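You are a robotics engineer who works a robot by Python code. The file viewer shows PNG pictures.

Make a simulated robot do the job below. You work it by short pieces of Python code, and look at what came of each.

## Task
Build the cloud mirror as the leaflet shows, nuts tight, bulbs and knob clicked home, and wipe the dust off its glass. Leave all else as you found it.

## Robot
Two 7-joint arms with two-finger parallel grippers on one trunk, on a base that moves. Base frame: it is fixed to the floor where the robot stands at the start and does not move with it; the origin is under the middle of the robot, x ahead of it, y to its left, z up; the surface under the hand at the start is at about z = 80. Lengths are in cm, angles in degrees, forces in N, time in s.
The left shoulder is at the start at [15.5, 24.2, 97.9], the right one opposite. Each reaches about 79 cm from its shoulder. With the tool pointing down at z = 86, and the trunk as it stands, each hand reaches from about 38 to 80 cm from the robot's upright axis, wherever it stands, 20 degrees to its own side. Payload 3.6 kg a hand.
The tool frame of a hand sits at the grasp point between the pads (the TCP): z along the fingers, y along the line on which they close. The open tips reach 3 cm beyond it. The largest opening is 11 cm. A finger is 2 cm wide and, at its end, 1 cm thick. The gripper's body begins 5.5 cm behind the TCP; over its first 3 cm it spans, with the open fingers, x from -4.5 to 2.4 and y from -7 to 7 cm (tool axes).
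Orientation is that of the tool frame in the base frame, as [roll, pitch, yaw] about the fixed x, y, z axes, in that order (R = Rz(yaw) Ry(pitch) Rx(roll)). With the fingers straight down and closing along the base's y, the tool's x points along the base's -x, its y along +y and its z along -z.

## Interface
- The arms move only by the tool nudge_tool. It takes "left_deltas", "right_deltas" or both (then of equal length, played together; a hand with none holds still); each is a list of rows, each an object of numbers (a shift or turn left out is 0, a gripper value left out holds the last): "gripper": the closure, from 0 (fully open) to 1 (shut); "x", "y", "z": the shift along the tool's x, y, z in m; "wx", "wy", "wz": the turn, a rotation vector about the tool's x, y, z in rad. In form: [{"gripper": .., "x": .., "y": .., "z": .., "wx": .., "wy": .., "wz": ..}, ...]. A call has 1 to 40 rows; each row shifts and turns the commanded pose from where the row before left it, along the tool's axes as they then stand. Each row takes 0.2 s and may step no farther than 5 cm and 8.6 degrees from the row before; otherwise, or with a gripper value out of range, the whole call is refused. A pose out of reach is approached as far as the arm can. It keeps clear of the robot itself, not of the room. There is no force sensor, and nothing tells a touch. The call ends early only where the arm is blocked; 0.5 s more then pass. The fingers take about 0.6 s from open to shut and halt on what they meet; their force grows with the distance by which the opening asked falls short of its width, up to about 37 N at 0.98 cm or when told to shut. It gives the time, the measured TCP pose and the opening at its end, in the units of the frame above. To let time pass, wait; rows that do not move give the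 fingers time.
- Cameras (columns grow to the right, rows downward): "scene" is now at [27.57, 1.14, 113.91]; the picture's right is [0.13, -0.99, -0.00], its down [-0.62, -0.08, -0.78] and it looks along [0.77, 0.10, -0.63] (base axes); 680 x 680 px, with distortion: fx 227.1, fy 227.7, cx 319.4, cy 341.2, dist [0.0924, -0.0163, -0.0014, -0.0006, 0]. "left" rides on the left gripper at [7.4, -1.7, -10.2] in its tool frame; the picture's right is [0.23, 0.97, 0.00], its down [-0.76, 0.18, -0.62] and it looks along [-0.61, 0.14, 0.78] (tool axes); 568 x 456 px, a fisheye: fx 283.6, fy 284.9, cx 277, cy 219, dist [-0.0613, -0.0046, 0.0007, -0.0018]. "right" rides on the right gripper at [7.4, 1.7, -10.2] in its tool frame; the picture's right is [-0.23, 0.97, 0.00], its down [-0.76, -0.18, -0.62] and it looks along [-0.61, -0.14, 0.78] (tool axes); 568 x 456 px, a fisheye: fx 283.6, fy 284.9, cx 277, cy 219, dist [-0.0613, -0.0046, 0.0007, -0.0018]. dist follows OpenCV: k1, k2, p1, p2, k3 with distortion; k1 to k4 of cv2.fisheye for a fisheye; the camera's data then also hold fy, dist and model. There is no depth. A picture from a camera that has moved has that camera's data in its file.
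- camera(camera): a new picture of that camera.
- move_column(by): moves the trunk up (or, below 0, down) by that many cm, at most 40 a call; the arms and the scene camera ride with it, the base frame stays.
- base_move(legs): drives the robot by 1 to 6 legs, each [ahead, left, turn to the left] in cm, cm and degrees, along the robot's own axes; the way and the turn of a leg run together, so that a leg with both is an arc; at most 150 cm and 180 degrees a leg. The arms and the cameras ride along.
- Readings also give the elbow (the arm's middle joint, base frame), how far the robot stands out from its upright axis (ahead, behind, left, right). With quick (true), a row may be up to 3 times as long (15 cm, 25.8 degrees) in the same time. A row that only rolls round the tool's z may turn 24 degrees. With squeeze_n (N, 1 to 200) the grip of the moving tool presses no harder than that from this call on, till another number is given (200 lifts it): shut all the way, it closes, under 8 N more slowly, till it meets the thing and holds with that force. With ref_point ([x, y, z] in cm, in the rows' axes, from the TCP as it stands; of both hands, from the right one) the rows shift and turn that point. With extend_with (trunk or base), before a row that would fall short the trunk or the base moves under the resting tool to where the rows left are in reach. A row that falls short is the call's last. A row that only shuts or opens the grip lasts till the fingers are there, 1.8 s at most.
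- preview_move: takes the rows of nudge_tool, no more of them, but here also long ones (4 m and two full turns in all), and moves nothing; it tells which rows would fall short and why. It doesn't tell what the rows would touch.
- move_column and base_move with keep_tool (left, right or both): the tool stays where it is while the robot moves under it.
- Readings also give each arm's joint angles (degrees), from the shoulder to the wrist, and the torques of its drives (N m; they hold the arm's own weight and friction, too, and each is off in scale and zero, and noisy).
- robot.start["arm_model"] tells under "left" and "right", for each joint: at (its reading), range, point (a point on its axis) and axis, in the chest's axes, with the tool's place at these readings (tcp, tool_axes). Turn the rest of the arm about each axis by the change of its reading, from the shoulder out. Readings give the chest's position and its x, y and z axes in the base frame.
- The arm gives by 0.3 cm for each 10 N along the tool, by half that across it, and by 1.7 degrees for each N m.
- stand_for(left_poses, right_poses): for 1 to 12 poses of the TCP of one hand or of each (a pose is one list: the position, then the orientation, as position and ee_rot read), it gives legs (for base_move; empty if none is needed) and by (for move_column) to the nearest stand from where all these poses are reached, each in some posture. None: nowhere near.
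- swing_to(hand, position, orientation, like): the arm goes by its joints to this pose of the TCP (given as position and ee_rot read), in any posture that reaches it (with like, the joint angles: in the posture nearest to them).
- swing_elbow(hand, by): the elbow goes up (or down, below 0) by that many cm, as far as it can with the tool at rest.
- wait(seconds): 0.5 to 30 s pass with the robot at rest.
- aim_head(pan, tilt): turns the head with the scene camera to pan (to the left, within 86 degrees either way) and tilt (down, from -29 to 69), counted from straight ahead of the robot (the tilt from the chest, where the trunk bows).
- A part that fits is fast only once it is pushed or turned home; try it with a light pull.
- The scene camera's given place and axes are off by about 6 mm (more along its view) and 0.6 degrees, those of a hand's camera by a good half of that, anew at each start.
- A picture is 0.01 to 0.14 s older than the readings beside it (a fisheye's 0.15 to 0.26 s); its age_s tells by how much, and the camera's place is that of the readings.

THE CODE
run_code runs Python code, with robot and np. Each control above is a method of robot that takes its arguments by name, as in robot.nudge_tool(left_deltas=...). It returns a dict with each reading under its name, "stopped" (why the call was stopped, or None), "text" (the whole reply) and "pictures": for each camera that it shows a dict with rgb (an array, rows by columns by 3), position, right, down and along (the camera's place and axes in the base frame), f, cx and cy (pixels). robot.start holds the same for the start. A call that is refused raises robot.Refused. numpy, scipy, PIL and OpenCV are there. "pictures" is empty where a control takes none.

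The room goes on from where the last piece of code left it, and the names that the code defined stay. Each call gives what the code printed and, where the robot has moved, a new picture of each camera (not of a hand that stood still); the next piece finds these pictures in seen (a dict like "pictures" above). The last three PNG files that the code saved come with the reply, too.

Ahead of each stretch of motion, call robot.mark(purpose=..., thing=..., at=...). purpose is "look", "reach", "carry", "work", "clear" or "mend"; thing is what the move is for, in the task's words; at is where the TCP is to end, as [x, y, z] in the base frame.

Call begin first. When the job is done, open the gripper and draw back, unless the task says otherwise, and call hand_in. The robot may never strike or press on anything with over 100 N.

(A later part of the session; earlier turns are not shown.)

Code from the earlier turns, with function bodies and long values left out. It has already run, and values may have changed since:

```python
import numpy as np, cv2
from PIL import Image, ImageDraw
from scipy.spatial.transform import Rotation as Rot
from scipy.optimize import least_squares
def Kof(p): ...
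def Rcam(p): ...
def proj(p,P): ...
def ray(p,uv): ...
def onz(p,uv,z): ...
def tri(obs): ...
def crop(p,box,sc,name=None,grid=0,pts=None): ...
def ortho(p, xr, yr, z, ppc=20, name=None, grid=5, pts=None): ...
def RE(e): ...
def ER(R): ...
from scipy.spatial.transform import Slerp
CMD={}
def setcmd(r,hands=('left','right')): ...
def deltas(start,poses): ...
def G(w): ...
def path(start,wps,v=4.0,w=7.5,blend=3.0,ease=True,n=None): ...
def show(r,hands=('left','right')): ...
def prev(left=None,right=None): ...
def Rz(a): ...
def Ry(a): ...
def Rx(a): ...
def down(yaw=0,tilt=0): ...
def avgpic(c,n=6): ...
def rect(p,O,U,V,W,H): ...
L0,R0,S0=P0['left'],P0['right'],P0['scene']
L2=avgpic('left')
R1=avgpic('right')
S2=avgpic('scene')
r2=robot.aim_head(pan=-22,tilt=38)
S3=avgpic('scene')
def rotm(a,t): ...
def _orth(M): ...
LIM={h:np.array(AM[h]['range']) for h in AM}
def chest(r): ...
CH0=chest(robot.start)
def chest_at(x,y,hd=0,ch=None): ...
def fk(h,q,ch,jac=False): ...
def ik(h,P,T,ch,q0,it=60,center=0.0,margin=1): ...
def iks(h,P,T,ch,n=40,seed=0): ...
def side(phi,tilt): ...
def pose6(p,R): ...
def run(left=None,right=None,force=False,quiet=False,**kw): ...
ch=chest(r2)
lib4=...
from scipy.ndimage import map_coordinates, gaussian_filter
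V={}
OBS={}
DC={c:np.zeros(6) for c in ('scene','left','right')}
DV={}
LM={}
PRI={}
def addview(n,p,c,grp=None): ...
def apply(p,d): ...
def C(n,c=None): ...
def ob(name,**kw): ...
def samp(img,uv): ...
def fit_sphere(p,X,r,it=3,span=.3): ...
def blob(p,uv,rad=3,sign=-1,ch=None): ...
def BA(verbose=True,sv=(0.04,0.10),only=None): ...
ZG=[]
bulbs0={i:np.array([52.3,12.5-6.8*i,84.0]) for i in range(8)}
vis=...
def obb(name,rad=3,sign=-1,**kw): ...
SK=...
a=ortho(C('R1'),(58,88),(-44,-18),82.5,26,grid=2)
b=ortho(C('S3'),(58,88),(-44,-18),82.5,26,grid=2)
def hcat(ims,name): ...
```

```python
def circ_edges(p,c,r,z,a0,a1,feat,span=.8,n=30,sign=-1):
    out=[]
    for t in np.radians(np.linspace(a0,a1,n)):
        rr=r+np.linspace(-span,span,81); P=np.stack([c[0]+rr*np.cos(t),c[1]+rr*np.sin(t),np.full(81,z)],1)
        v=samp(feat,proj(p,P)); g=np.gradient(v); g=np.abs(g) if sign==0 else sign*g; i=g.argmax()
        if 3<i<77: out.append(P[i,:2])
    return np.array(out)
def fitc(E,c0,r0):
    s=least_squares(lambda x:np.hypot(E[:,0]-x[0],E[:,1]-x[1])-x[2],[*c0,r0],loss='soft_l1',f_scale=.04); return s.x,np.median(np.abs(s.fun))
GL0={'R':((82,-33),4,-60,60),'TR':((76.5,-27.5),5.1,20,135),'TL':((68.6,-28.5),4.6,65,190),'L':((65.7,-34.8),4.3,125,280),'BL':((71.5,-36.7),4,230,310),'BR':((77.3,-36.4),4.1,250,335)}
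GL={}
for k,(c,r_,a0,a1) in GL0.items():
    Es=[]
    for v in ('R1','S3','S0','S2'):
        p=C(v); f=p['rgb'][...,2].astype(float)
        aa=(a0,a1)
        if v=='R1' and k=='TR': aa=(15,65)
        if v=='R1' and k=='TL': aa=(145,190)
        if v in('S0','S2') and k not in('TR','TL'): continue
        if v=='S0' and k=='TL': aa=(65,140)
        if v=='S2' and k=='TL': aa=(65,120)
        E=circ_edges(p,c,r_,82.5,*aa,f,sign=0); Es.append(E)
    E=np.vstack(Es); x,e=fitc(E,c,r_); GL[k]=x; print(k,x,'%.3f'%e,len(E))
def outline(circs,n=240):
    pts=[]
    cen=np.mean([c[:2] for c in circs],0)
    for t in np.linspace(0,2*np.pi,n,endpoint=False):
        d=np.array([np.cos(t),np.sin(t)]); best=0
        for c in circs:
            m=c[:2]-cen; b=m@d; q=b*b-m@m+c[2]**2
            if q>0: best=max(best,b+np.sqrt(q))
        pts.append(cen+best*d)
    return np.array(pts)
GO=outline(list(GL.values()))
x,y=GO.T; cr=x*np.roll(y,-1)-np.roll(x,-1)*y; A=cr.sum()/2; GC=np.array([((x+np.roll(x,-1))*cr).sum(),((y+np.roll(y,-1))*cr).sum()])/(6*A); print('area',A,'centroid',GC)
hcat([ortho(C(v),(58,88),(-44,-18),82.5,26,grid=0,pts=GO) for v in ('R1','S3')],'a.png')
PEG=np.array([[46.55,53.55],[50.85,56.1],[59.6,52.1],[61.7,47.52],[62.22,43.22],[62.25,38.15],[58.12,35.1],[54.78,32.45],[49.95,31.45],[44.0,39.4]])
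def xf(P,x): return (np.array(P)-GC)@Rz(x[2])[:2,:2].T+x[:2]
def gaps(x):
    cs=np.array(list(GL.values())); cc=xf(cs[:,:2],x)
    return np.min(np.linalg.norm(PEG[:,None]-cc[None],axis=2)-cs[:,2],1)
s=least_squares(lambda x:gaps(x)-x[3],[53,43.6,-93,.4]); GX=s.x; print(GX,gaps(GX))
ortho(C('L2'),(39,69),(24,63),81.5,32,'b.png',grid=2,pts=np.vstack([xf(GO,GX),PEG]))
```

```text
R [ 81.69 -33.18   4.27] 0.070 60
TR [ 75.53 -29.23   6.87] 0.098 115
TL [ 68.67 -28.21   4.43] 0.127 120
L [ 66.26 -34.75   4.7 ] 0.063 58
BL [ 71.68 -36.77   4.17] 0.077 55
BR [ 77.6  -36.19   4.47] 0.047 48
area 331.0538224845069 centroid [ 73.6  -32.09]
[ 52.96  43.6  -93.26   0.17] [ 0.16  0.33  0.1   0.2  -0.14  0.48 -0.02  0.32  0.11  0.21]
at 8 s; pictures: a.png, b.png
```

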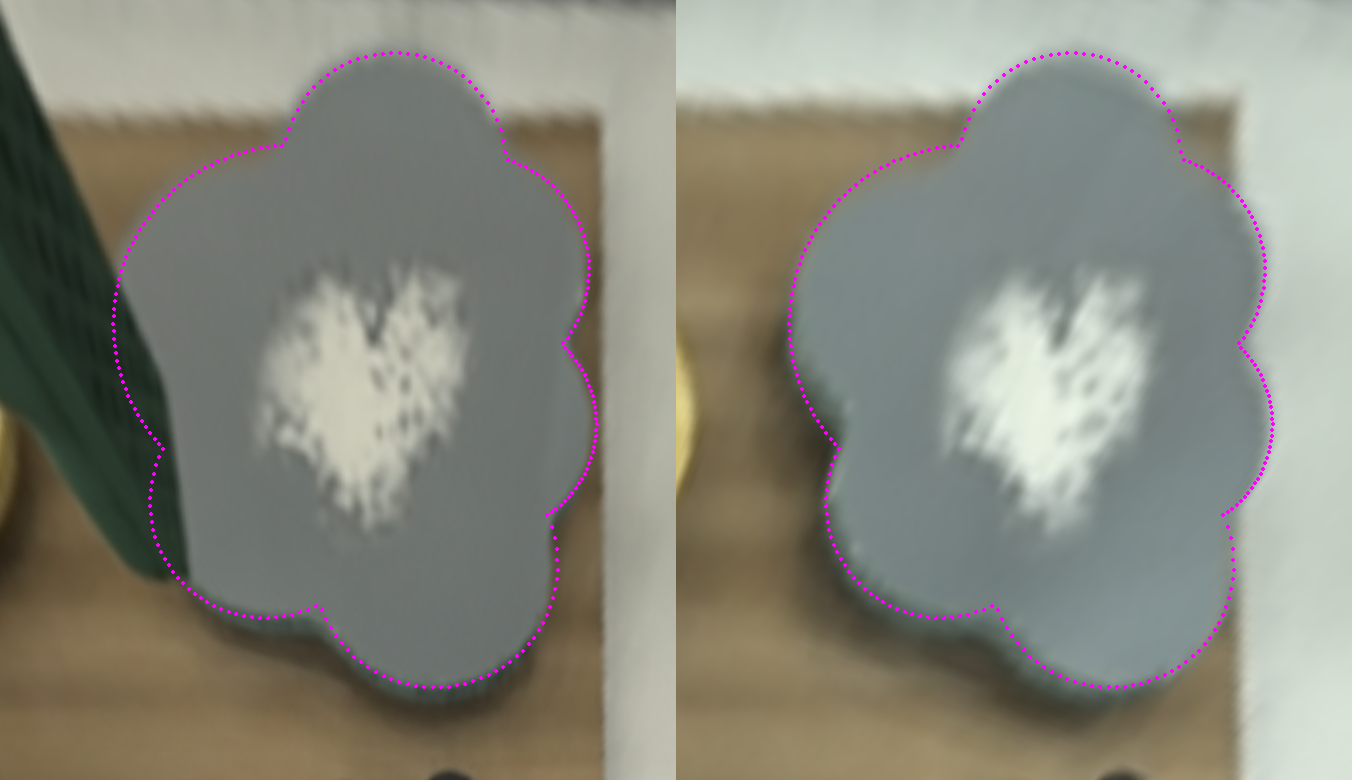

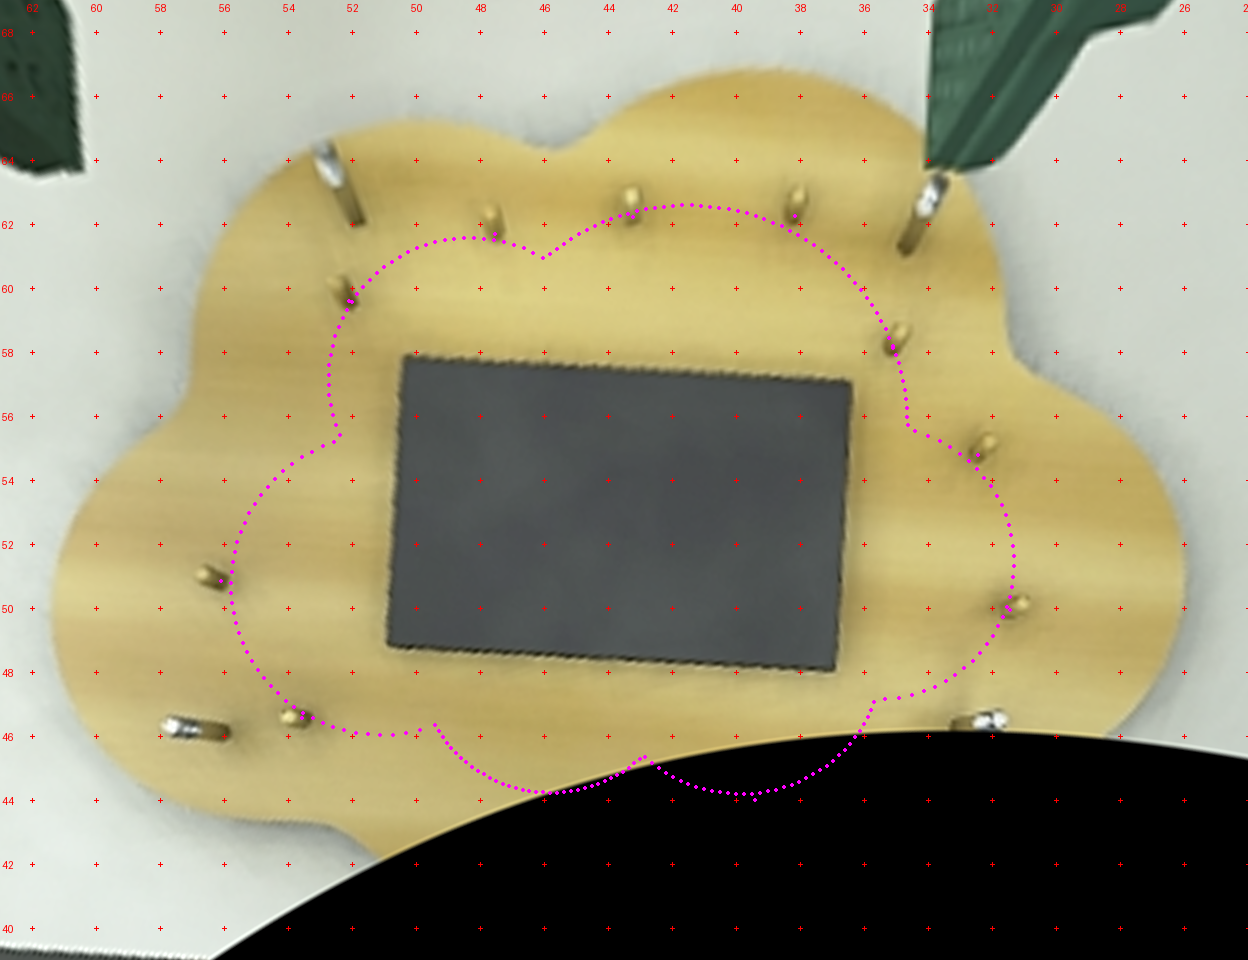

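```python
p=C('R1')
print('bottle rim',onz(p,[(106,174.5),(121,186),(90,182)],79.9), onz(C('S3'),[(461.5,312),(470,318),(480,319)],79.9))
crop(R1,(50,160,200,380),4,'a.png',grid=10)
# bottle outline on the vertical plane through its axis
def onplane(p,uv,X0,n):
    r=ray(p,uv); o=np.array(p['position']); return o+r*(((np.array(X0)-o)@n)/(r@n))[:,None]
print('top',tri([(C('R1'),(79,357)),(C('R0'),(53,376))]), 'neck',tri([(C('R1'),(84,319)),(C('R0'),(59,349))]))
# plate outline
PC=np.mean([LM['pad'+k] for k in ('NR','NL','FL','FR')],0)[:2]; d=LM['padNL']+LM['padFL']-LM['padNR']-LM['padFR']; PY=np.degrees(np.arctan2(-d[0],d[1])); print(PC,PY)
PL0={'R':((51,32.3),6.3,-150,-20),'TR':((59.3,38.8),7.5,-95,42),'TL':((58.3,50.1),6.9,-25,95),'L':((50,54.7),6.7,35,180),'BL':((47,46.2),6.4,130,205),'BR':((46.7,37.6),6.3,150,245)}
PL={}
for k,(c,r_,a0,a1) in PL0.items():
    Es=[]
    for v in ('L2','L0'):
        p=C(v); f=p['rgb'].astype(float); f=f[...,0]-f[...,2]
        if v=='L2' and k in('BL','BR'): continue
        if v=='L0' and k in('TL','TR','R'): continue
        aa=(a0,a1)
        if v=='L2' and k=='R': aa=(-125,-20)
        Es.append(circ_edges(p,c,r_,81.5,*aa,f,sign=-1,span=.6))
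    E=np.vstack(Es); x,e=fitc(E,c,r_); PL[k]=x; print(k,x,'%.3f'%e,len(E), (x[:2]-PC)@Rz(PY)[:2,:2])
ortho(C('L0'),(39,69),(24,63),81.5,30,'b.png',grid=2,pts=outline(list(PL.values())))
```

```text
bottle rim [[ 61.9  -63.48  79.9 ]
 [ 65.59 -63.21  79.9 ]
 [ 62.04 -67.53  79.9 ]] [[ 65.96 -63.91  79.9 ]
 [ 62.64 -63.33  79.9 ]
 [ 61.28 -65.31  79.9 ]]
top (array([ 67.12, -72.21, 106.29]), [array([ 2. , -1.2]), array([-1.6,  0. ])]) neck (array([ 61.85, -63.95, 100.64]), [array([ 1.7, -1.8]), array([-1.3,  0.5])])
[52.86 43.63] -3.255013312812907
R [51.02 32.29  6.3 ] 0.008 30 [ -1.19 -11.43]
TR [59.11 39.32  7.72] 0.016 28 [ 6.49 -3.95]
TL [58.1  49.87  7.14] 0.012 30 [4.89 6.52]
L [49.88 54.87  6.52] 0.021 59 [-3.6  11.05]
BL [50.18 45.86  9.63] 0.025 28 [-2.79  2.07]
BR [46.8  37.99  6.43] 0.030 30 [-5.73 -5.98]
at 8 s; pictures: a.png, b.png
```

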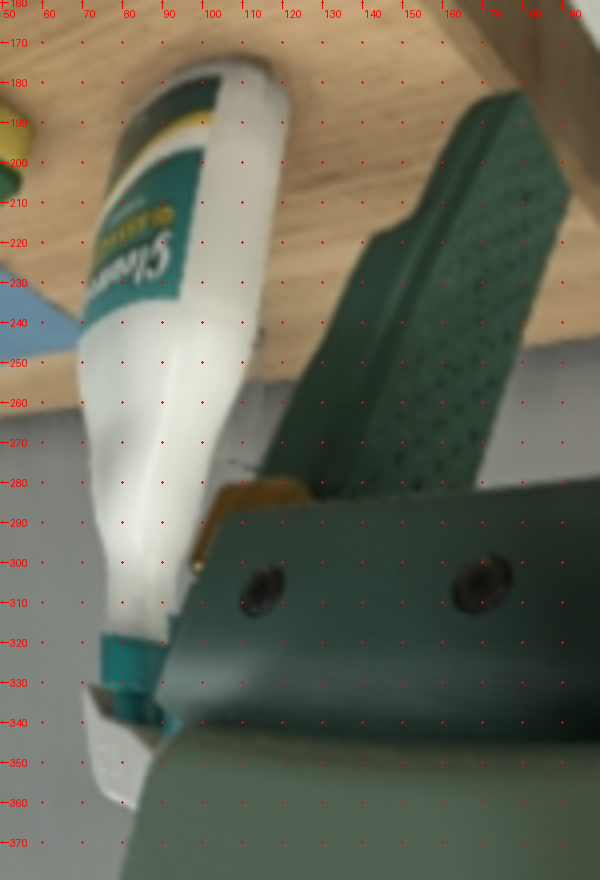

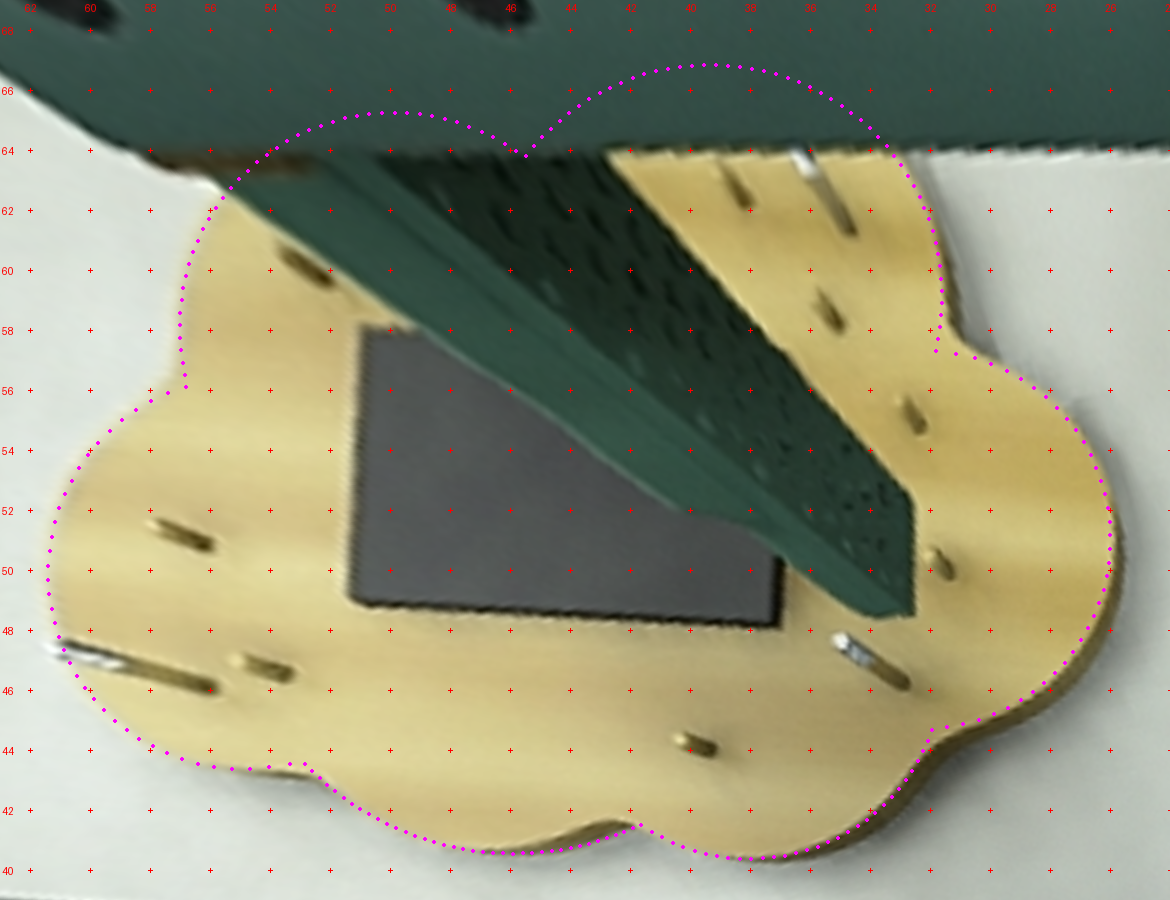

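```python
def margin(h,q): return np.min(np.minimum(q-LIM[h][:,0],LIM[h][:,1]-q))
def best_post(h,P,T,ch,seeds):
    b=None
    for q0 in seeds:
        q,e,pts=ik(h,P,T,ch,q0,it=50,center=.3)
        if e<.1 and (b is None or margin(h,q)>b[0]): b=(margin(h,q),q,pts)
    return b
seeds=[[120,0,-90,90,-130,120,0],[120,0,-90,90,120,-120,-60],[80,0,-50,80,-100,100,-30],[80,0,-50,80,100,-100,-100]]
for phi in (-43,):
  for (x,y,hd) in [(-7.5,45,0),(-15,45,0),(-20,45,0),(-15,52,0),(-22,52,0),(-15,45,15),(-20,40,15),(-15,35,25),(-20,50,10),(-10,55,-10)]:
    out=[]
    for P,t in (([45.8,50.3,86.5],15),([47,49,86],45)):
        b=best_post('right',P,side(phi,t),chest_at(x,y,hd),seeds)
        out.append(None if b is None else (round(b[0]),b[1].round(0).astype(int).tolist(),b[2][3].round(0).tolist()))
    print(phi,(x,y,hd),out)
```

```text
-43 (-7.5, 45, 0) [None, (10, [135, -13, -108, 87, 130, -129, -86], [36.0, 31.0, 108.0])]
-43 (-15, 45, 0) [None, (10, [125, -13, -104, 70, 118, -131, -100], [30.0, 31.0, 104.0])]
-43 (-20, 45, 0) [None, (7, [118, -16, -96, 54, 104, -131, -114], [25.0, 32.0, 100.0])]
-43 (-15, 52, 0) [(6, [134, -17, -125, 86, 122, -141, -77], [28.0, 39.0, 107.0]), (23, [129, 0, -107, 87, 117, -127, -99], [31.0, 31.0, 106.0])]
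-43 (-22, 52, 0) [(11, [121, -12, -115, 69, 100, -142, -94], [23.0, 37.0, 101.0]), (20, [119, -3, -98, 67, 103, -127, -115], [24.0, 32.0, 101.0])]
-43 (-15, 45, 15) [(12, [140, -11, -133, 92, 134, -139, -69], [31.0, 41.0, 110.0]), (33, [134, 10, -114, 95, 126, -128, -87], [35.0, 31.0, 109.0])]
-43 (-20, 40, 15) [(9, [128, -14, -128, 69, 124, -145, -81], [27.0, 38.0, 104.0]), (24, [126, 1, -108, 72, 120, -131, -99], [30.0, 31.0, 104.0])]
-43 (-15, 35, 25) [(10, [137, -13, -137, 81, 142, -142, -70], [31.0, 40.0, 109.0]), (30, [134, 8, -117, 87, 133, -131, -83], [37.0, 31.0, 108.0])]
-43 (-20, 50, 10) [(18, [133, -5, -129, 86, 119, -140, -79], [28.0, 39.0, 107.0]), (34, [128, 11, -108, 86, 115, -128, -100], [30.0, 31.0, 105.0])]
-43 (-10, 55, -10) [(1, [131, -22, -117, 89, 127, -155, -67], [30.0, 38.0, 106.0]), (14, [130, -9, -105, 89, 118, -126, -98], [31.0, 31.0, 107.0])]
at 8 s; pictures: none, as the robot has not moved
```

```python
def table(h,P,T,ch,n=24):
    s=iks(h,P,T,ch,n); seenq=[]
    for q,pts in s:
        q,e,pts=ik(h,P,T,ch,q,center=.4,it=40)
        if e<.1 and q[0]>0 and not any(np.abs(q-a).max()<25 for a in seenq): seenq.append(q); print('   ',q.round(0),'el',pts[3].round(0),'m',round(margin(h,q)))
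def sideL(phi,tilt): return side(phi,tilt)@Rz(180)
chC=chest_at(4,31)
for name,h,P,T,c in [('R pick','right',[67.8,-38.9,87.1],side(50,10),ch),('R hand','right',[62,-8,98],side(35,15),ch),
 ('L hand','left',[62,2,98],sideL(-35,15),ch),('L hand out','left',[62,2,98],side(-35,15),ch),('L place','left',[55.3,52.5,87],sideL(-105,12),chC),('L place out','left',[55.3,52.5,87],side(-105,12),chC),('L place45','left',[55.3,52.5,86],sideL(-105,45),chC),
 ('R far right','right',[53,-36,85],down(0),chC),('R mid','right',[50,0,85],down(0),chC),('R plate','right',[61,35,88],down(0),chC),('R plateNL','right',[46,56,88],down(0),chC),
 ('L tray','left',[52,6,85],down(0),chC),('L FL','left',[62,52,88],down(0),chC),('L NL','left',[46,56,88],down(0),chC)]:
    print(name); table(h,P,T,c)
```

```text
R pick
    [  57.   31.   19.   78.  120. -100.   64.] el [ 33. -41.  78.] m 44
    [ 125.   71. -122.   78. -153.  -52.   -3.] el [ 28. -53.  99.] m 11
    [ 113.   72. -105.   78.  -10.   51.  156.] el [ 28. -53.  97.] m 16
    [131.   9. 130.  78.  69. 137.  86.] el [ 45. -31. 106.] m 17
R hand
    [  65.   10.  -18.  127.   62. -101.  131.] el [ 39. -29.  77.] m 17
    [ 150.   43. -124.  127.   28.  -41. -157.] el [ 36. -44. 112.] m 15
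    [  61.  -12.   -5.  127.  163.  116. -140.] el [ 37. -18.  76.] m 1
    [ 101.   47.  -67.  127. -160.   63.  -52.] el [ 39. -45.  94.] m 4
L hand
    [  66.    2.  -25.  123.   52. -101.  133.] el [39. 24. 77.] m 21
    [ 146.   33. -118.  123.   33.  -50. -152.] el [ 39.  39. 112.] m 20
    [  63.   -8.  -19.  123.  163.  106. -122.] el [38. 19. 76.] m 1
L hand out
    [ 92.  30. -57. 123.  52. -77. -18.] el [43. 38. 90.] m 21
    [ 61. -13. -16. 123. 160. 108.  51.] el [37. 16. 76.] m 4
L place
    [ 123.   65. -117.   97. -160.  -84.   10.] el [ 35.  82. 100.] m 4
    [104.  67. -93.  97. -39.  86. 149.] el [34. 83. 96.] m 23
    [142.  -5. 146.  97.  -3. 163.  29.] el [ 48.  54. 111.] m 1
L place out
    [ 120.   65. -113.   97. -162.  -84. -169.] el [35. 82. 99.] m 2
    [ 62.  55. -33.  97. -70. 101. -15.] el [33. 80. 85.] m 47
    [ 90.  66. -73.  97. -47.  89. -26.] el [34. 83. 93.] m 47
L place45
    [  83.   59.  -49.  106.  153. -105.   63.] el [36. 81. 91.] m 11
    [ 133.   63. -114.  106.  -61.   79.  171.] el [ 35.  82. 103.] m 1
    [150. -22. 137. 106.  27. 123.  60.] el [ 44.  46. 115.] m 1
R far right
    [ 104.   80.  -66.   61.  127. -129.   26.] el [ 28. -23.  98.] m 35
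    [ 123.   22.   91.   61.  -66. -110.  -47.] el [ 47.  -8. 103.] m 45
    [122.  22.  90.  61.  44. 111.  61.] el [ 47.  -8. 103.] m 45
    [ 124.   81.  -92.   61. -136.  123.  117.] el [ 27. -23. 100.] m 28
R mid
    [ 123.   72.  -90.  127.  139. -119.   96.] el [ 32. -22. 100.] m 17
    [ 132.   72. -100.  127. -118.  115. -163.] el [ 31. -22. 102.] m 9
R plate
    [ 124.    3.  -89.   76.  139. -116.  112.] el [ 50.   8. 104.] m 25
    [ 132.    2. -101.   76. -100.  103. -141.] el [ 49.   9. 108.] m 25
R plateNL
L tray
L FL
    [ 127.   43.  -94.   98.  140. -116.   95.] el [ 44.  74. 104.] m 24
    [ 136.   41. -106.   98. -106.  106. -159.] el [ 43.  74. 107.] m 13
L NL
    [ 134.   65.  -94.  136.  147. -116.  110.] el [ 34.  82. 104.] m 8
    [ 134.   65.  -93.  136. -111.  117. -148.] el [ 34.  82. 104.] m 8
at 8 s; pictures: none, as the robot has not moved
```

```python
import time
def reachq(h,P,T,ch,seeds=None):
    sd=seeds or [[125,40,-90,95,139,-118,100],[132,40,-100,95,-105,108,-150],[135,5,-100,90,130,-125,100],[120,70,-90,70,130,-125,30]]
    b=None
    for q0 in sd:
        q,e,pts=ik(h,P,T,ch,q0,it=30,center=.3)
        if e<.1:
            m=np.min(np.minimum(q-LIM[h][:,0],LIM[h][:,1]-q)[:6]-np.array([0,0,0,0,0,0]))
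            if b is None or m>b[0]: b=(m,q,pts)
    return b
t0=time.time()
ys=list(range(-75,31,7))
for z in (85,):
    print('z',z,'  y:',' '.join('%4d'%y for y in ys))
    for x in range(38,76,5):
        row=[]
        for y in ys:
            b=reachq('right',[x,y,z],down(0),CH0); row.append('   .' if b is None else '%4d'%b[0])
        print('x=%d     '%x,' '.join(row))
print(time.time()-t0)
```

```text
z 85   y:  -75  -68  -61  -54  -47  -40  -33  -26  -19  -12   -5    2    9   16   23   30
x=38        37   31   28   27   18    8    1    .    .    4   12   23   18    6    .    .
x=43        38   33   29   27   25   17   11    8    9   14   21   32   20    7    .    .
x=48         .   35   31   28   26   25   22   19   20   24   31   32   20    6    .    .
x=53         .   38   33   30   28   27   33   31   31   35   39   31   18    4    .    .
x=58         .    .   37   32   30   29   28   36   37   38   39   28   15    .    .    .
x=63         .    .    .   37   33   31   30   36   38   39   34   23    7    .    .    .
x=68         .    .    .    .   38   35   33   32   32   38   28   12    .    .    .    .
x=73         .    .    .    .    .   19   36   38   37   26    .    .    .    .    .    .
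27.724602937698364
at 8 s; pictures: none, as the robot has not moved
```

```python
lib5 = r'''
def sideL(phi,tilt): return side(phi,tilt)@Rz(180)
def boxpts(x,y,z,s=.8):
    g=[np.linspace(a,b,max(2,int((b-a)/s)+2)) for a,b in (x,y,z)]
    P=np.stack(np.meshgrid(*g,indexing='ij'),-1).reshape(-1,3)
    m=np.zeros(len(P),bool)
    for k,(a,b) in enumerate((x,y,z)): m|=(P[:,k]==a)|(P[:,k]==b)
    return P[m]
def handpts(h,w):
    s=1 if h=='right' else -1
    d={'tip':np.vstack([boxpts((-1,1),(w/2,w/2+1),(.8,3),.3),boxpts((-1,1),(-w/2-1,-w/2),(.8,3),.3)]),
       'finger':np.vstack([boxpts((-1,1),(w/2,w/2+1.5),(-5.5,.8),.4),boxpts((-1,1),(-w/2-1.5,-w/2),(-5.5,.8),.4)]),
       'body':boxpts((-4.5,2.4),(-7,7),(-12,-5.5)),
       'cam':np.vstack([boxpts((5,10.5),(s*1.7-3,s*1.7+3),(-13.5,-8)),boxpts((3,9),(-1.5,1.5),(-18,-12))])}
    t=np.linspace(0,2*np.pi,24,endpoint=False)
    d['wrist']=np.vstack([np.stack([r*np.cos(t),r*np.sin(t),np.full(24,z)],1) for r,z in ((4.7,-12),(4.8,-15),(6,-17),(6.5,-19),(6,-22),(4,-24))])
    return d
def cyl(c,r,z0,z1):
    def f(P):
        a=np.hypot(P[:,0]-c[0],P[:,1]-c[1])-r; b=np.maximum(z0-P[:,2],P[:,2]-z1)
        return np.where((a>0)&(b>0),np.hypot(a,b),np.maximum(a,b))
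    return f
def box(lo,hi):
    lo,hi=np.array(lo,float),np.array(hi,float)
    def f(P):
        q=np.maximum(lo-P,P-hi); return np.linalg.norm(np.maximum(q,0),axis=1)+np.minimum(q.max(1),0)
    return f
OB={'table':box([33,-50,78],[100,95,80.3]),'tray':box([43.2,-41.8,79],[87.4,17.9,80.65]),'cab':box([50,-160,0],[95,-53.5,80]),
    'bottle':cyl((64,-66.3),3.4,80,107),'wall':lambda P:(95.5+.08*P[:,1])-P[:,0],
    'leaflet':lambda P:np.maximum(np.maximum(31-P[:,1],P[:,2]-107),(74+.075*(P[:,1]-33)+.47*(P[:,2]-80)-P[:,0])*.9)}
def clear(h,poses,w=11,skip=(),top=5,extra=None):
    res={}
    for i,q in enumerate(poses):
        if len(q)>2 and q[2] is not None: w=11*(1-q[2])
        d=handpts(h,w)
        if extra is not None: d['held']=extra
        for pn,pp in d.items():
            W=pp@q[1].T+q[0]
            for on,f in OB.items():
                if on in skip: continue
                v=f(W).min()
                if v<res.get((pn,on),(99,))[0]: res[(pn,on)]=(round(float(v),2),i)
    return sorted(res.items(),key=lambda a:a[1][0])[:top]
def simq(h,poses,q0,ch):
    q=np.array(q0,float); out=[]
    for p in poses:
        q,e,pts=ik(h,p[0],p[1],ch,q,it=14,center=.03); out.append((q.round(0),round(e,2),pts[3].round(0)))
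    return out
def margin(h,q): return np.min(np.minimum(q-LIM[h][:,0],LIM[h][:,1]-q))
'''
open('lib5.py','w').write(lib5); exec(lib5)
for k in LM:
    if k.startswith('bulb'): OB[k]=cyl(LM[k],1.6,80,85.3)
    if k.startswith('nut'): OB[k]=cyl(LM[k],1.35,80,82.1)
    if k.startswith('spc'): OB[k]=cyl(LM[k],.8,80,82.1)
OB['knob']=cyl(LM['knob'],1.1,80,82.1)
OB['glass']=box([61.5,-40.8,82.1],[86,-22,82.5])
phi=47; dd=np.array([np.cos(np.radians(phi)),np.sin(np.radians(phi)),0]); Rg=sideL(phi,9)
E0=np.array([68.3,-39.4,82.05])     # glass edge, under side
def tcp_for(E,R,w,ov,ysign): # E lies on the lower pad, ov from its tip
    return np.array(E)-R@np.array([0,ysign*w/2,3-ov])
Tg=tcp_for(E0,Rg,11,2.4,1); print(Tg,clear('right',[(Tg,Rg)],top=8))
Tpre=Tg-dd*6.5+[0,0,1.5]
ps=path(CMD['right'],[([56,-41,97],Slerp([0,1],Rot.from_matrix([CMD['right'][1],Rg]))(.6).as_matrix()),(Tpre,Rg)],w=8)
print(len(ps),clear('right',ps,top=8)); print(prev(right=ps))
for o in simq('right',ps,r2['right_joint angles'],ch)[::2]: print(o)
```

```text
[ 68.48 -39.2   87.58] [(('finger', 'glass'), (-0.17, 0)), (('finger', 'tray'), (-0.11, 0)), (('tip', 'tray'), (0.04, 0)), (('tip', 'glass'), (0.08, 0)), (('finger', 'table'), (0.24, 0)), (('tip', 'table'), (0.39, 0)), (('body', 'glass'), (0.56, 0)), (('body', 'tray'), (0.87, 0))]
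18 [(('tip', 'glass'), (0.76, 16)), (('tip', 'tray'), (1.54, 17)), (('finger', 'table'), (1.74, 17)), (('cam', 'bottle'), (1.84, 17)), (('tip', 'table'), (1.89, 17)), (('finger', 'glass'), (1.96, 15)), (('finger', 'tray'), (2.19, 17)), (('body', 'table'), (2.72, 17))]
right hand would fall short: row 1, 2, 3, 4, 5, 6, 7, 8, 9, 10, 11, 12, 13, 14, 15, 16, 17 (row 1: joint 1, 7 at its end (1 is at the shoulder); short by 0.4 cm and 3.0 degrees; another posture of the arm reaches the last pose; with extend_with the robot looks for a place from which the rows are in reach)
(array([ 169.,   81., -116.,  127., -121.,  108., -171.]), np.float64(0.89), array([ 21., -54., 104.]))
(array([ 169.,   83., -118.,  133., -129.,   98., -171.]), np.float64(2.96), array([ 20., -55., 102.]))
(array([ 169.,   86., -124.,  137., -139.,   87., -171.]), np.float64(4.98), array([ 19., -55., 101.]))
(array([ 169.,   89., -131.,  138., -150.,   73., -171.]), np.float64(6.84), array([ 19., -55.,  99.]))
(array([ 169.,   93., -140.,  136., -162.,   54., -171.]), np.float64(8.25), array([ 18., -55.,  97.]))
(array([  40.,  123.,  -31.,  122., -135.,   -8., -167.]), np.float64(0.0), array([ 13., -51., 114.]))
(array([  37.,  111.,  -30.,  113., -150.,  -19., -168.]), np.float64(0.0), array([ 15., -54., 108.]))
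(array([  22.,  100.,  -13.,  100., -160.,  -33., -170.]), np.float64(0.0), array([ 18., -55., 103.]))
(array([ -41.,  100.,   49.,   81., -160.,  -56., -170.]), np.float64(1.26), array([ 23., -54., 100.]))
at 8 s; pictures: scene
```

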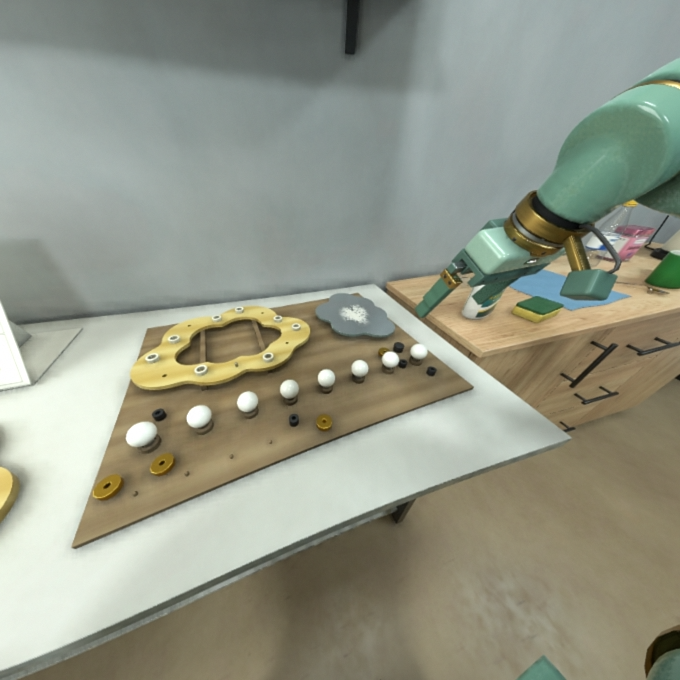

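```python
def swingsim(h,q0,q1,ch,n=25):
    out=[]
    for t in np.linspace(0,1,n):
        p,T,pts=fk(h,np.array(q0)*(1-t)+np.array(q1)*t,ch); out.append((p,T))
    return out
qn=r2['right_joint angles']
Tsw=np.array([60,-43,95.]); Rsw=sideL(47,20)
for seed in ([113,72,-105,78,-10,51,-24],[130,72,-120,90,-10,51,-24]):
    q1,e,pts=ik('right',Tsw,Rsw,ch,seed,center=.05); print(q1,e,pts[3],pts[5])
    sw=swingsim('right',qn,q1,ch); print(clear('right',sw)); print(np.array([s[0] for s in sw[::4]]))
ps=path((Tsw,Rsw),[(Tg-dd*6+[0,0,.8],Rg),(Tg,Rg)])
print(clear('right',ps,skip=('glass',),top=8))
for o in simq('right',ps,q1,ch): print(o)
```

```text
[118.81  88.88 -90.42  92.98 -48.    57.98  11.93] 2.0815819416150938e-14 [ 19.07 -55.22  98.35] [ 47.83 -56.07 101.49]
[(('cam', 'bottle'), (4.92, 24)), (('tip', 'bulb7'), (5.16, 8)), (('tip', 'glass'), (5.67, 23)), (('tip', 'bulb6'), (6.35, 12)), (('finger', 'glass'), (6.99, 22))]
[[ 49.49 -36.62  98.04]
 [ 50.7  -35.59  96.41]
 [ 52.05 -34.98  95.44]
 [ 53.69 -35.12  95.05]
 [ 55.67 -36.35  95.02]
 [ 57.87 -38.94  95.1 ]
 [ 60.   -43.    95.  ]]
[123.45  88.87 -95.15  92.98 -47.82  57.91  11.84] 4.4124841350432725e-14 [ 19.06 -55.22  98.4 ] [ 47.83 -56.07 101.49]
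[(('cam', 'bottle'), (4.92, 24)), (('tip', 'bulb7'), (5.2, 8)), (('tip', 'glass'), (5.69, 23)), (('tip', 'bulb6'), (6.41, 12)), (('finger', 'glass'), (7.01, 23))]
[[ 49.49 -36.62  98.04]
 [ 50.68 -35.64  96.43]
 [ 52.02 -35.05  95.46]
 [ 53.66 -35.19  95.07]
 [ 55.65 -36.41  95.06]
 [ 57.86 -38.96  95.13]
 [ 60.   -43.    95.  ]]
[(('finger', 'tray'), (-0.11, 4)), (('tip', 'tray'), (0.04, 4)), (('finger', 'table'), (0.24, 4)), (('tip', 'table'), (0.39, 4)), (('body', 'tray'), (0.87, 4)), (('body', 'table'), (1.22, 4)), (('cam', 'bottle'), (2.73, 1)), (('body', 'cab'), (3.3, 2))]
(array([120.,  88., -96.,  91., -40.,  55.,   5.]), np.float64(0.0), array([ 20., -55.,  98.]))
(array([114.,  84., -98.,  86., -24.,  53., -11.]), np.float64(0.0), array([ 22., -55.,  98.]))
(array([108.,  79., -98.,  81., -14.,  52., -21.]), np.float64(0.0), array([ 24., -54.,  97.]))
(array([107.,  75., -97.,  80., -12.,  48., -20.]), np.float64(0.0), array([ 26., -53.,  97.]))
(array([106.,  73., -96.,  79., -12.,  47., -20.]), np.float64(0.0), array([ 27., -53.,  96.]))
at 8 s; pictures: none, as the robot has not moved
```

```python
Tsw=np.array([61,-43.5,93.]); Rsw=sideL(47,16)
q1,e,pts=ik('right',Tsw,Rsw,ch,[118,84,-98,90,-35,55,0],center=.05)
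print(clear('right',swingsim('right',qn,q1,ch)))
robot.mark(purpose='reach',thing='glass',at=[68.5,-39.2,87.6])
r=robot.swing_to(hand='right',position=Tsw.tolist(),orientation=ER(Rsw).tolist(),like=q1.tolist())
print(r['text'][:900]); CMD['right']=[Tsw,Rsw]; show(r,['right'])
R2=addview('R2',avgpic('right'),'right'); S4=addview('S4',avgpic('scene'),'scene')
crop(S4,(340,220,560,400),6,'a.png',grid=10)
Image.fromarray(R2['rgb']).rotate(90,expand=True).resize((456*2,568*2),Image.BICUBIC).save('b.png')
```

```text
[(('tip', 'glass'), (3.66, 23)), (('cam', 'bottle'), (3.85, 24)), (('tip', 'bulb7'), (4.6, 8)), (('finger', 'glass'), (4.86, 23)), (('tip', 'tray'), (5.28, 24))]
clock: 11.8
left_position: [53.33, 45.17, 101.1]
left_ee_rot: [-179.9, 8.5, 179.9]
left_grip_width: 11.0
left_joint angles: [154.4, 69.8, -102.0, 90.4, 156.2, -140.5, 75.8]
left_joint torques: [7.53, -7.17, 4.97, -0.43, 0.01, -0.03, -0.07]
left_elbow: [26.25, 52.75, 106.19]
right_position: [61.07, -43.63, 93.08]
right_ee_rot: [-106.0, -0.1, -43.1]
right_grip_width: 11.01
right_joint angles: [130.1, 88.0, -107.1, 90.8, -36.4, 54.4, 1.8]
right_joint torques: [8.17, -3.29, 8.85, -0.04, 0.71, -0.12, -0.13]
right_elbow: [19.82, -55.47, 98.01]
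trunk travel left (down, up): [-10.0, 66.3]
robot x, y, heading: [0.3, 0.15, -0.2]
stands out: [64.9, 28.0, 58.7, 63.0]
chest position: [13.73, 0.01, 98.35]
chest axes: [[0.9237, 0.0, -0.3831], [0.0, 1.0, 0.0], [0.3831, 0.0, 0.9237]]
head pan, tilt: [-22.0, 38.0]
t 11.8 stopped None
right [61.07, -43.63, 93.08] [-106.0, -0.1, -43.1] w 11.01 q [130.1, 88.0, -107.1, 90.8, -36.4, 54.4, 1.8] cmd-meas [-0.07  0.13 -0.08] [0.1 0.1 0.1]
at 12 s; pictures: scene, right, a.png, b.png
```

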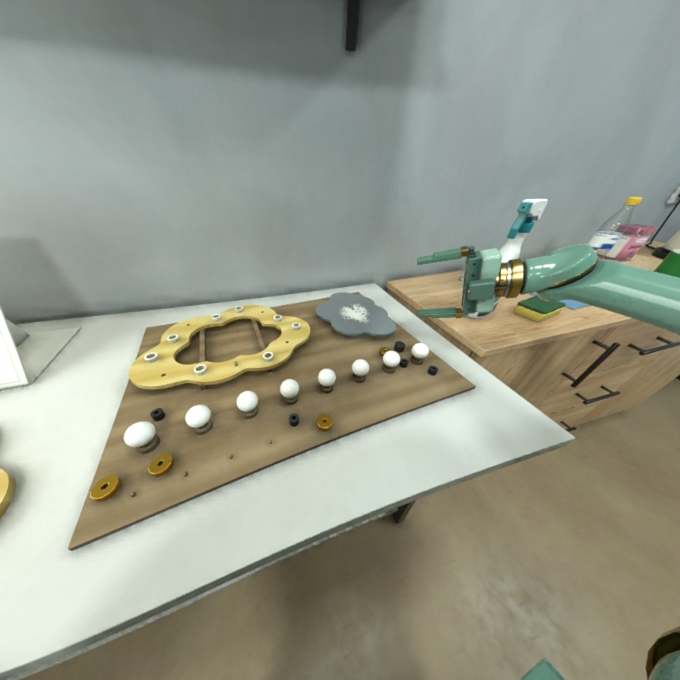

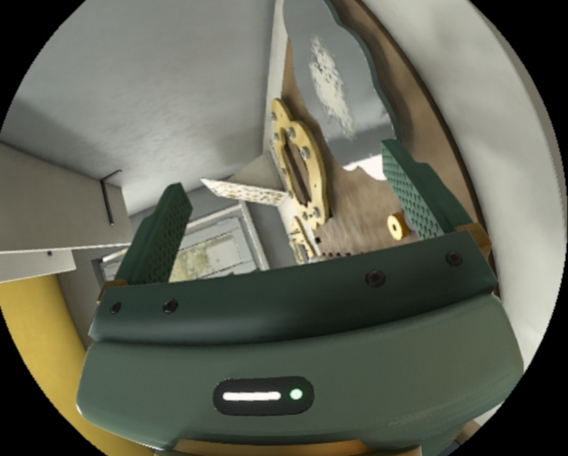

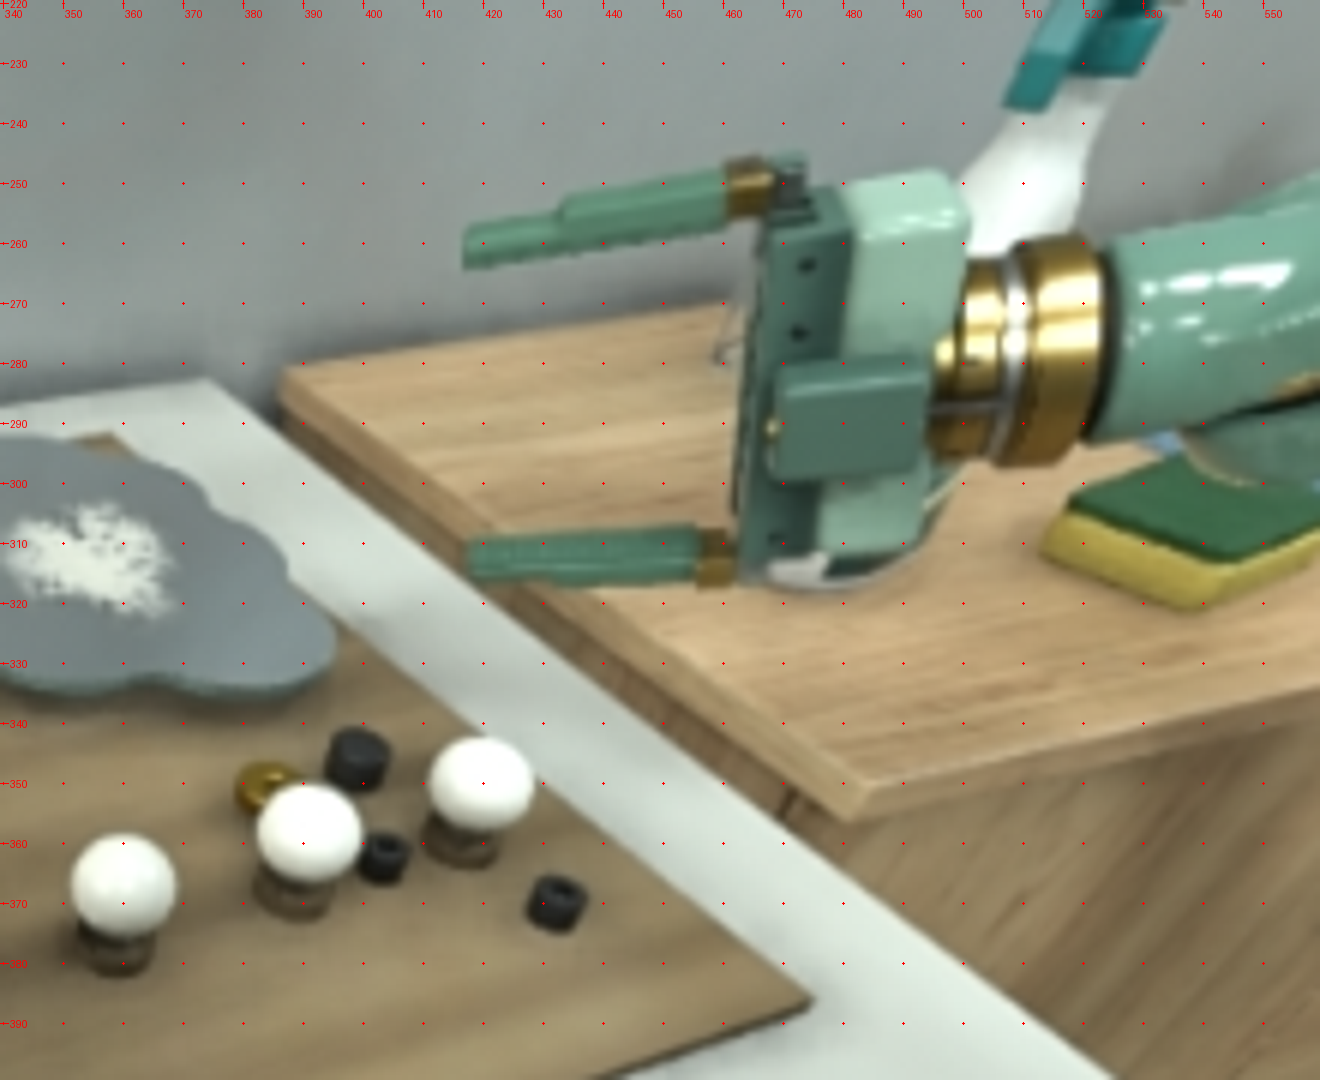

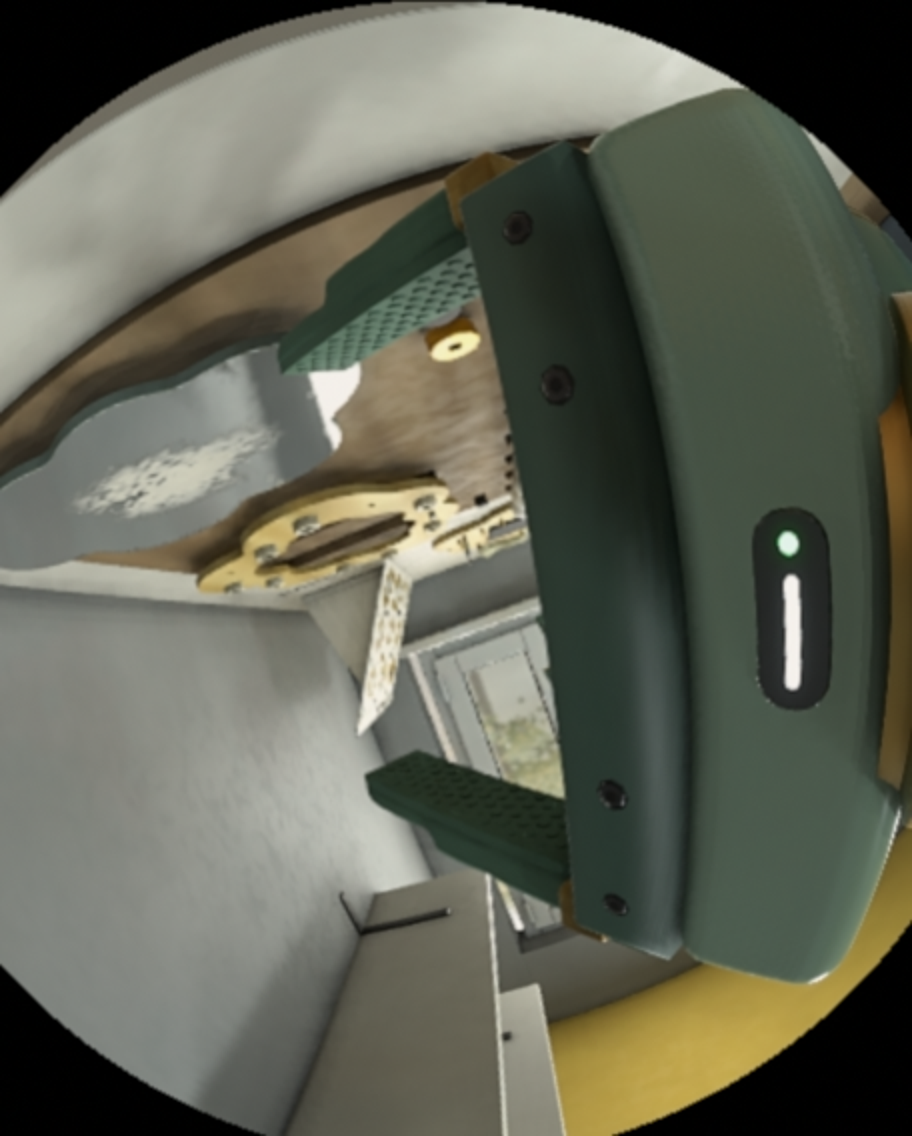

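```python
def toolpose(r,h): return np.array(r[h+'_position'],float),RE(r[h+'_ee_rot'])
def intool(p,r,h):
    t,R=toolpose(r,h); q=dict(p); q['position']=R.T@(np.array(p['position'])-t)
    for k in ('right','down','along'): q[k]=R.T@np.array(p[k])
    return q
for v,rr,h in (('R0',robot.start,'right'),('R2',r,'right'),('L0',robot.start,'left')):
    q=intool(V[v],rr,h); print(v,q['position'],np.round(Rcam(q).T,4).tolist())
fp=np.array([[x,s*y,z] for x in (-1,1) for s in (-1,1) for y,z in ((5.5,3),(6.5,3),(5.5,0),(6.5,.5),(7,.5),(7,-4.5),(5.5,-4.5))])
q=intool(apply(V['R0'],DC['right']),robot.start,'right')
hcat([crop(R0,(100,170,200,290),6,grid=10,pts=proj(q,fp)),crop(R0,(370,130,495,255),6,grid=10,pts=proj(q,fp))],'a.png')
im=crop(R2,(270,0,480,250),5); im.rotate(-90,expand=True).point(lambda v:255*(v/255)**.7).save('b.png')
t,R=toolpose(r,'right')
crop(S4,(405,235,505,325),11,'c.png',pts=proj(C('S4'),fp@R.T+t))
```

```text
R0 [  7.4    1.72 -10.1 ] [[-0.2273, 0.9738, -0.0004], [-0.7606, -0.1777, -0.6244], [-0.6082, -0.1416, 0.7811]]
R2 [  7.23   1.89 -10.11] [[-0.2272, 0.9738, 0.0032], [-0.7611, -0.1755, -0.6244], [-0.6075, -0.1443, 0.7811]]
L0 [ 7.53 -1.72 -9.98] [[0.2242, 0.9746, 0.0012], [-0.7619, 0.176, -0.6233], [-0.6077, 0.1388, 0.782]]
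at 12 s; pictures: a.png, b.png, c.png
```

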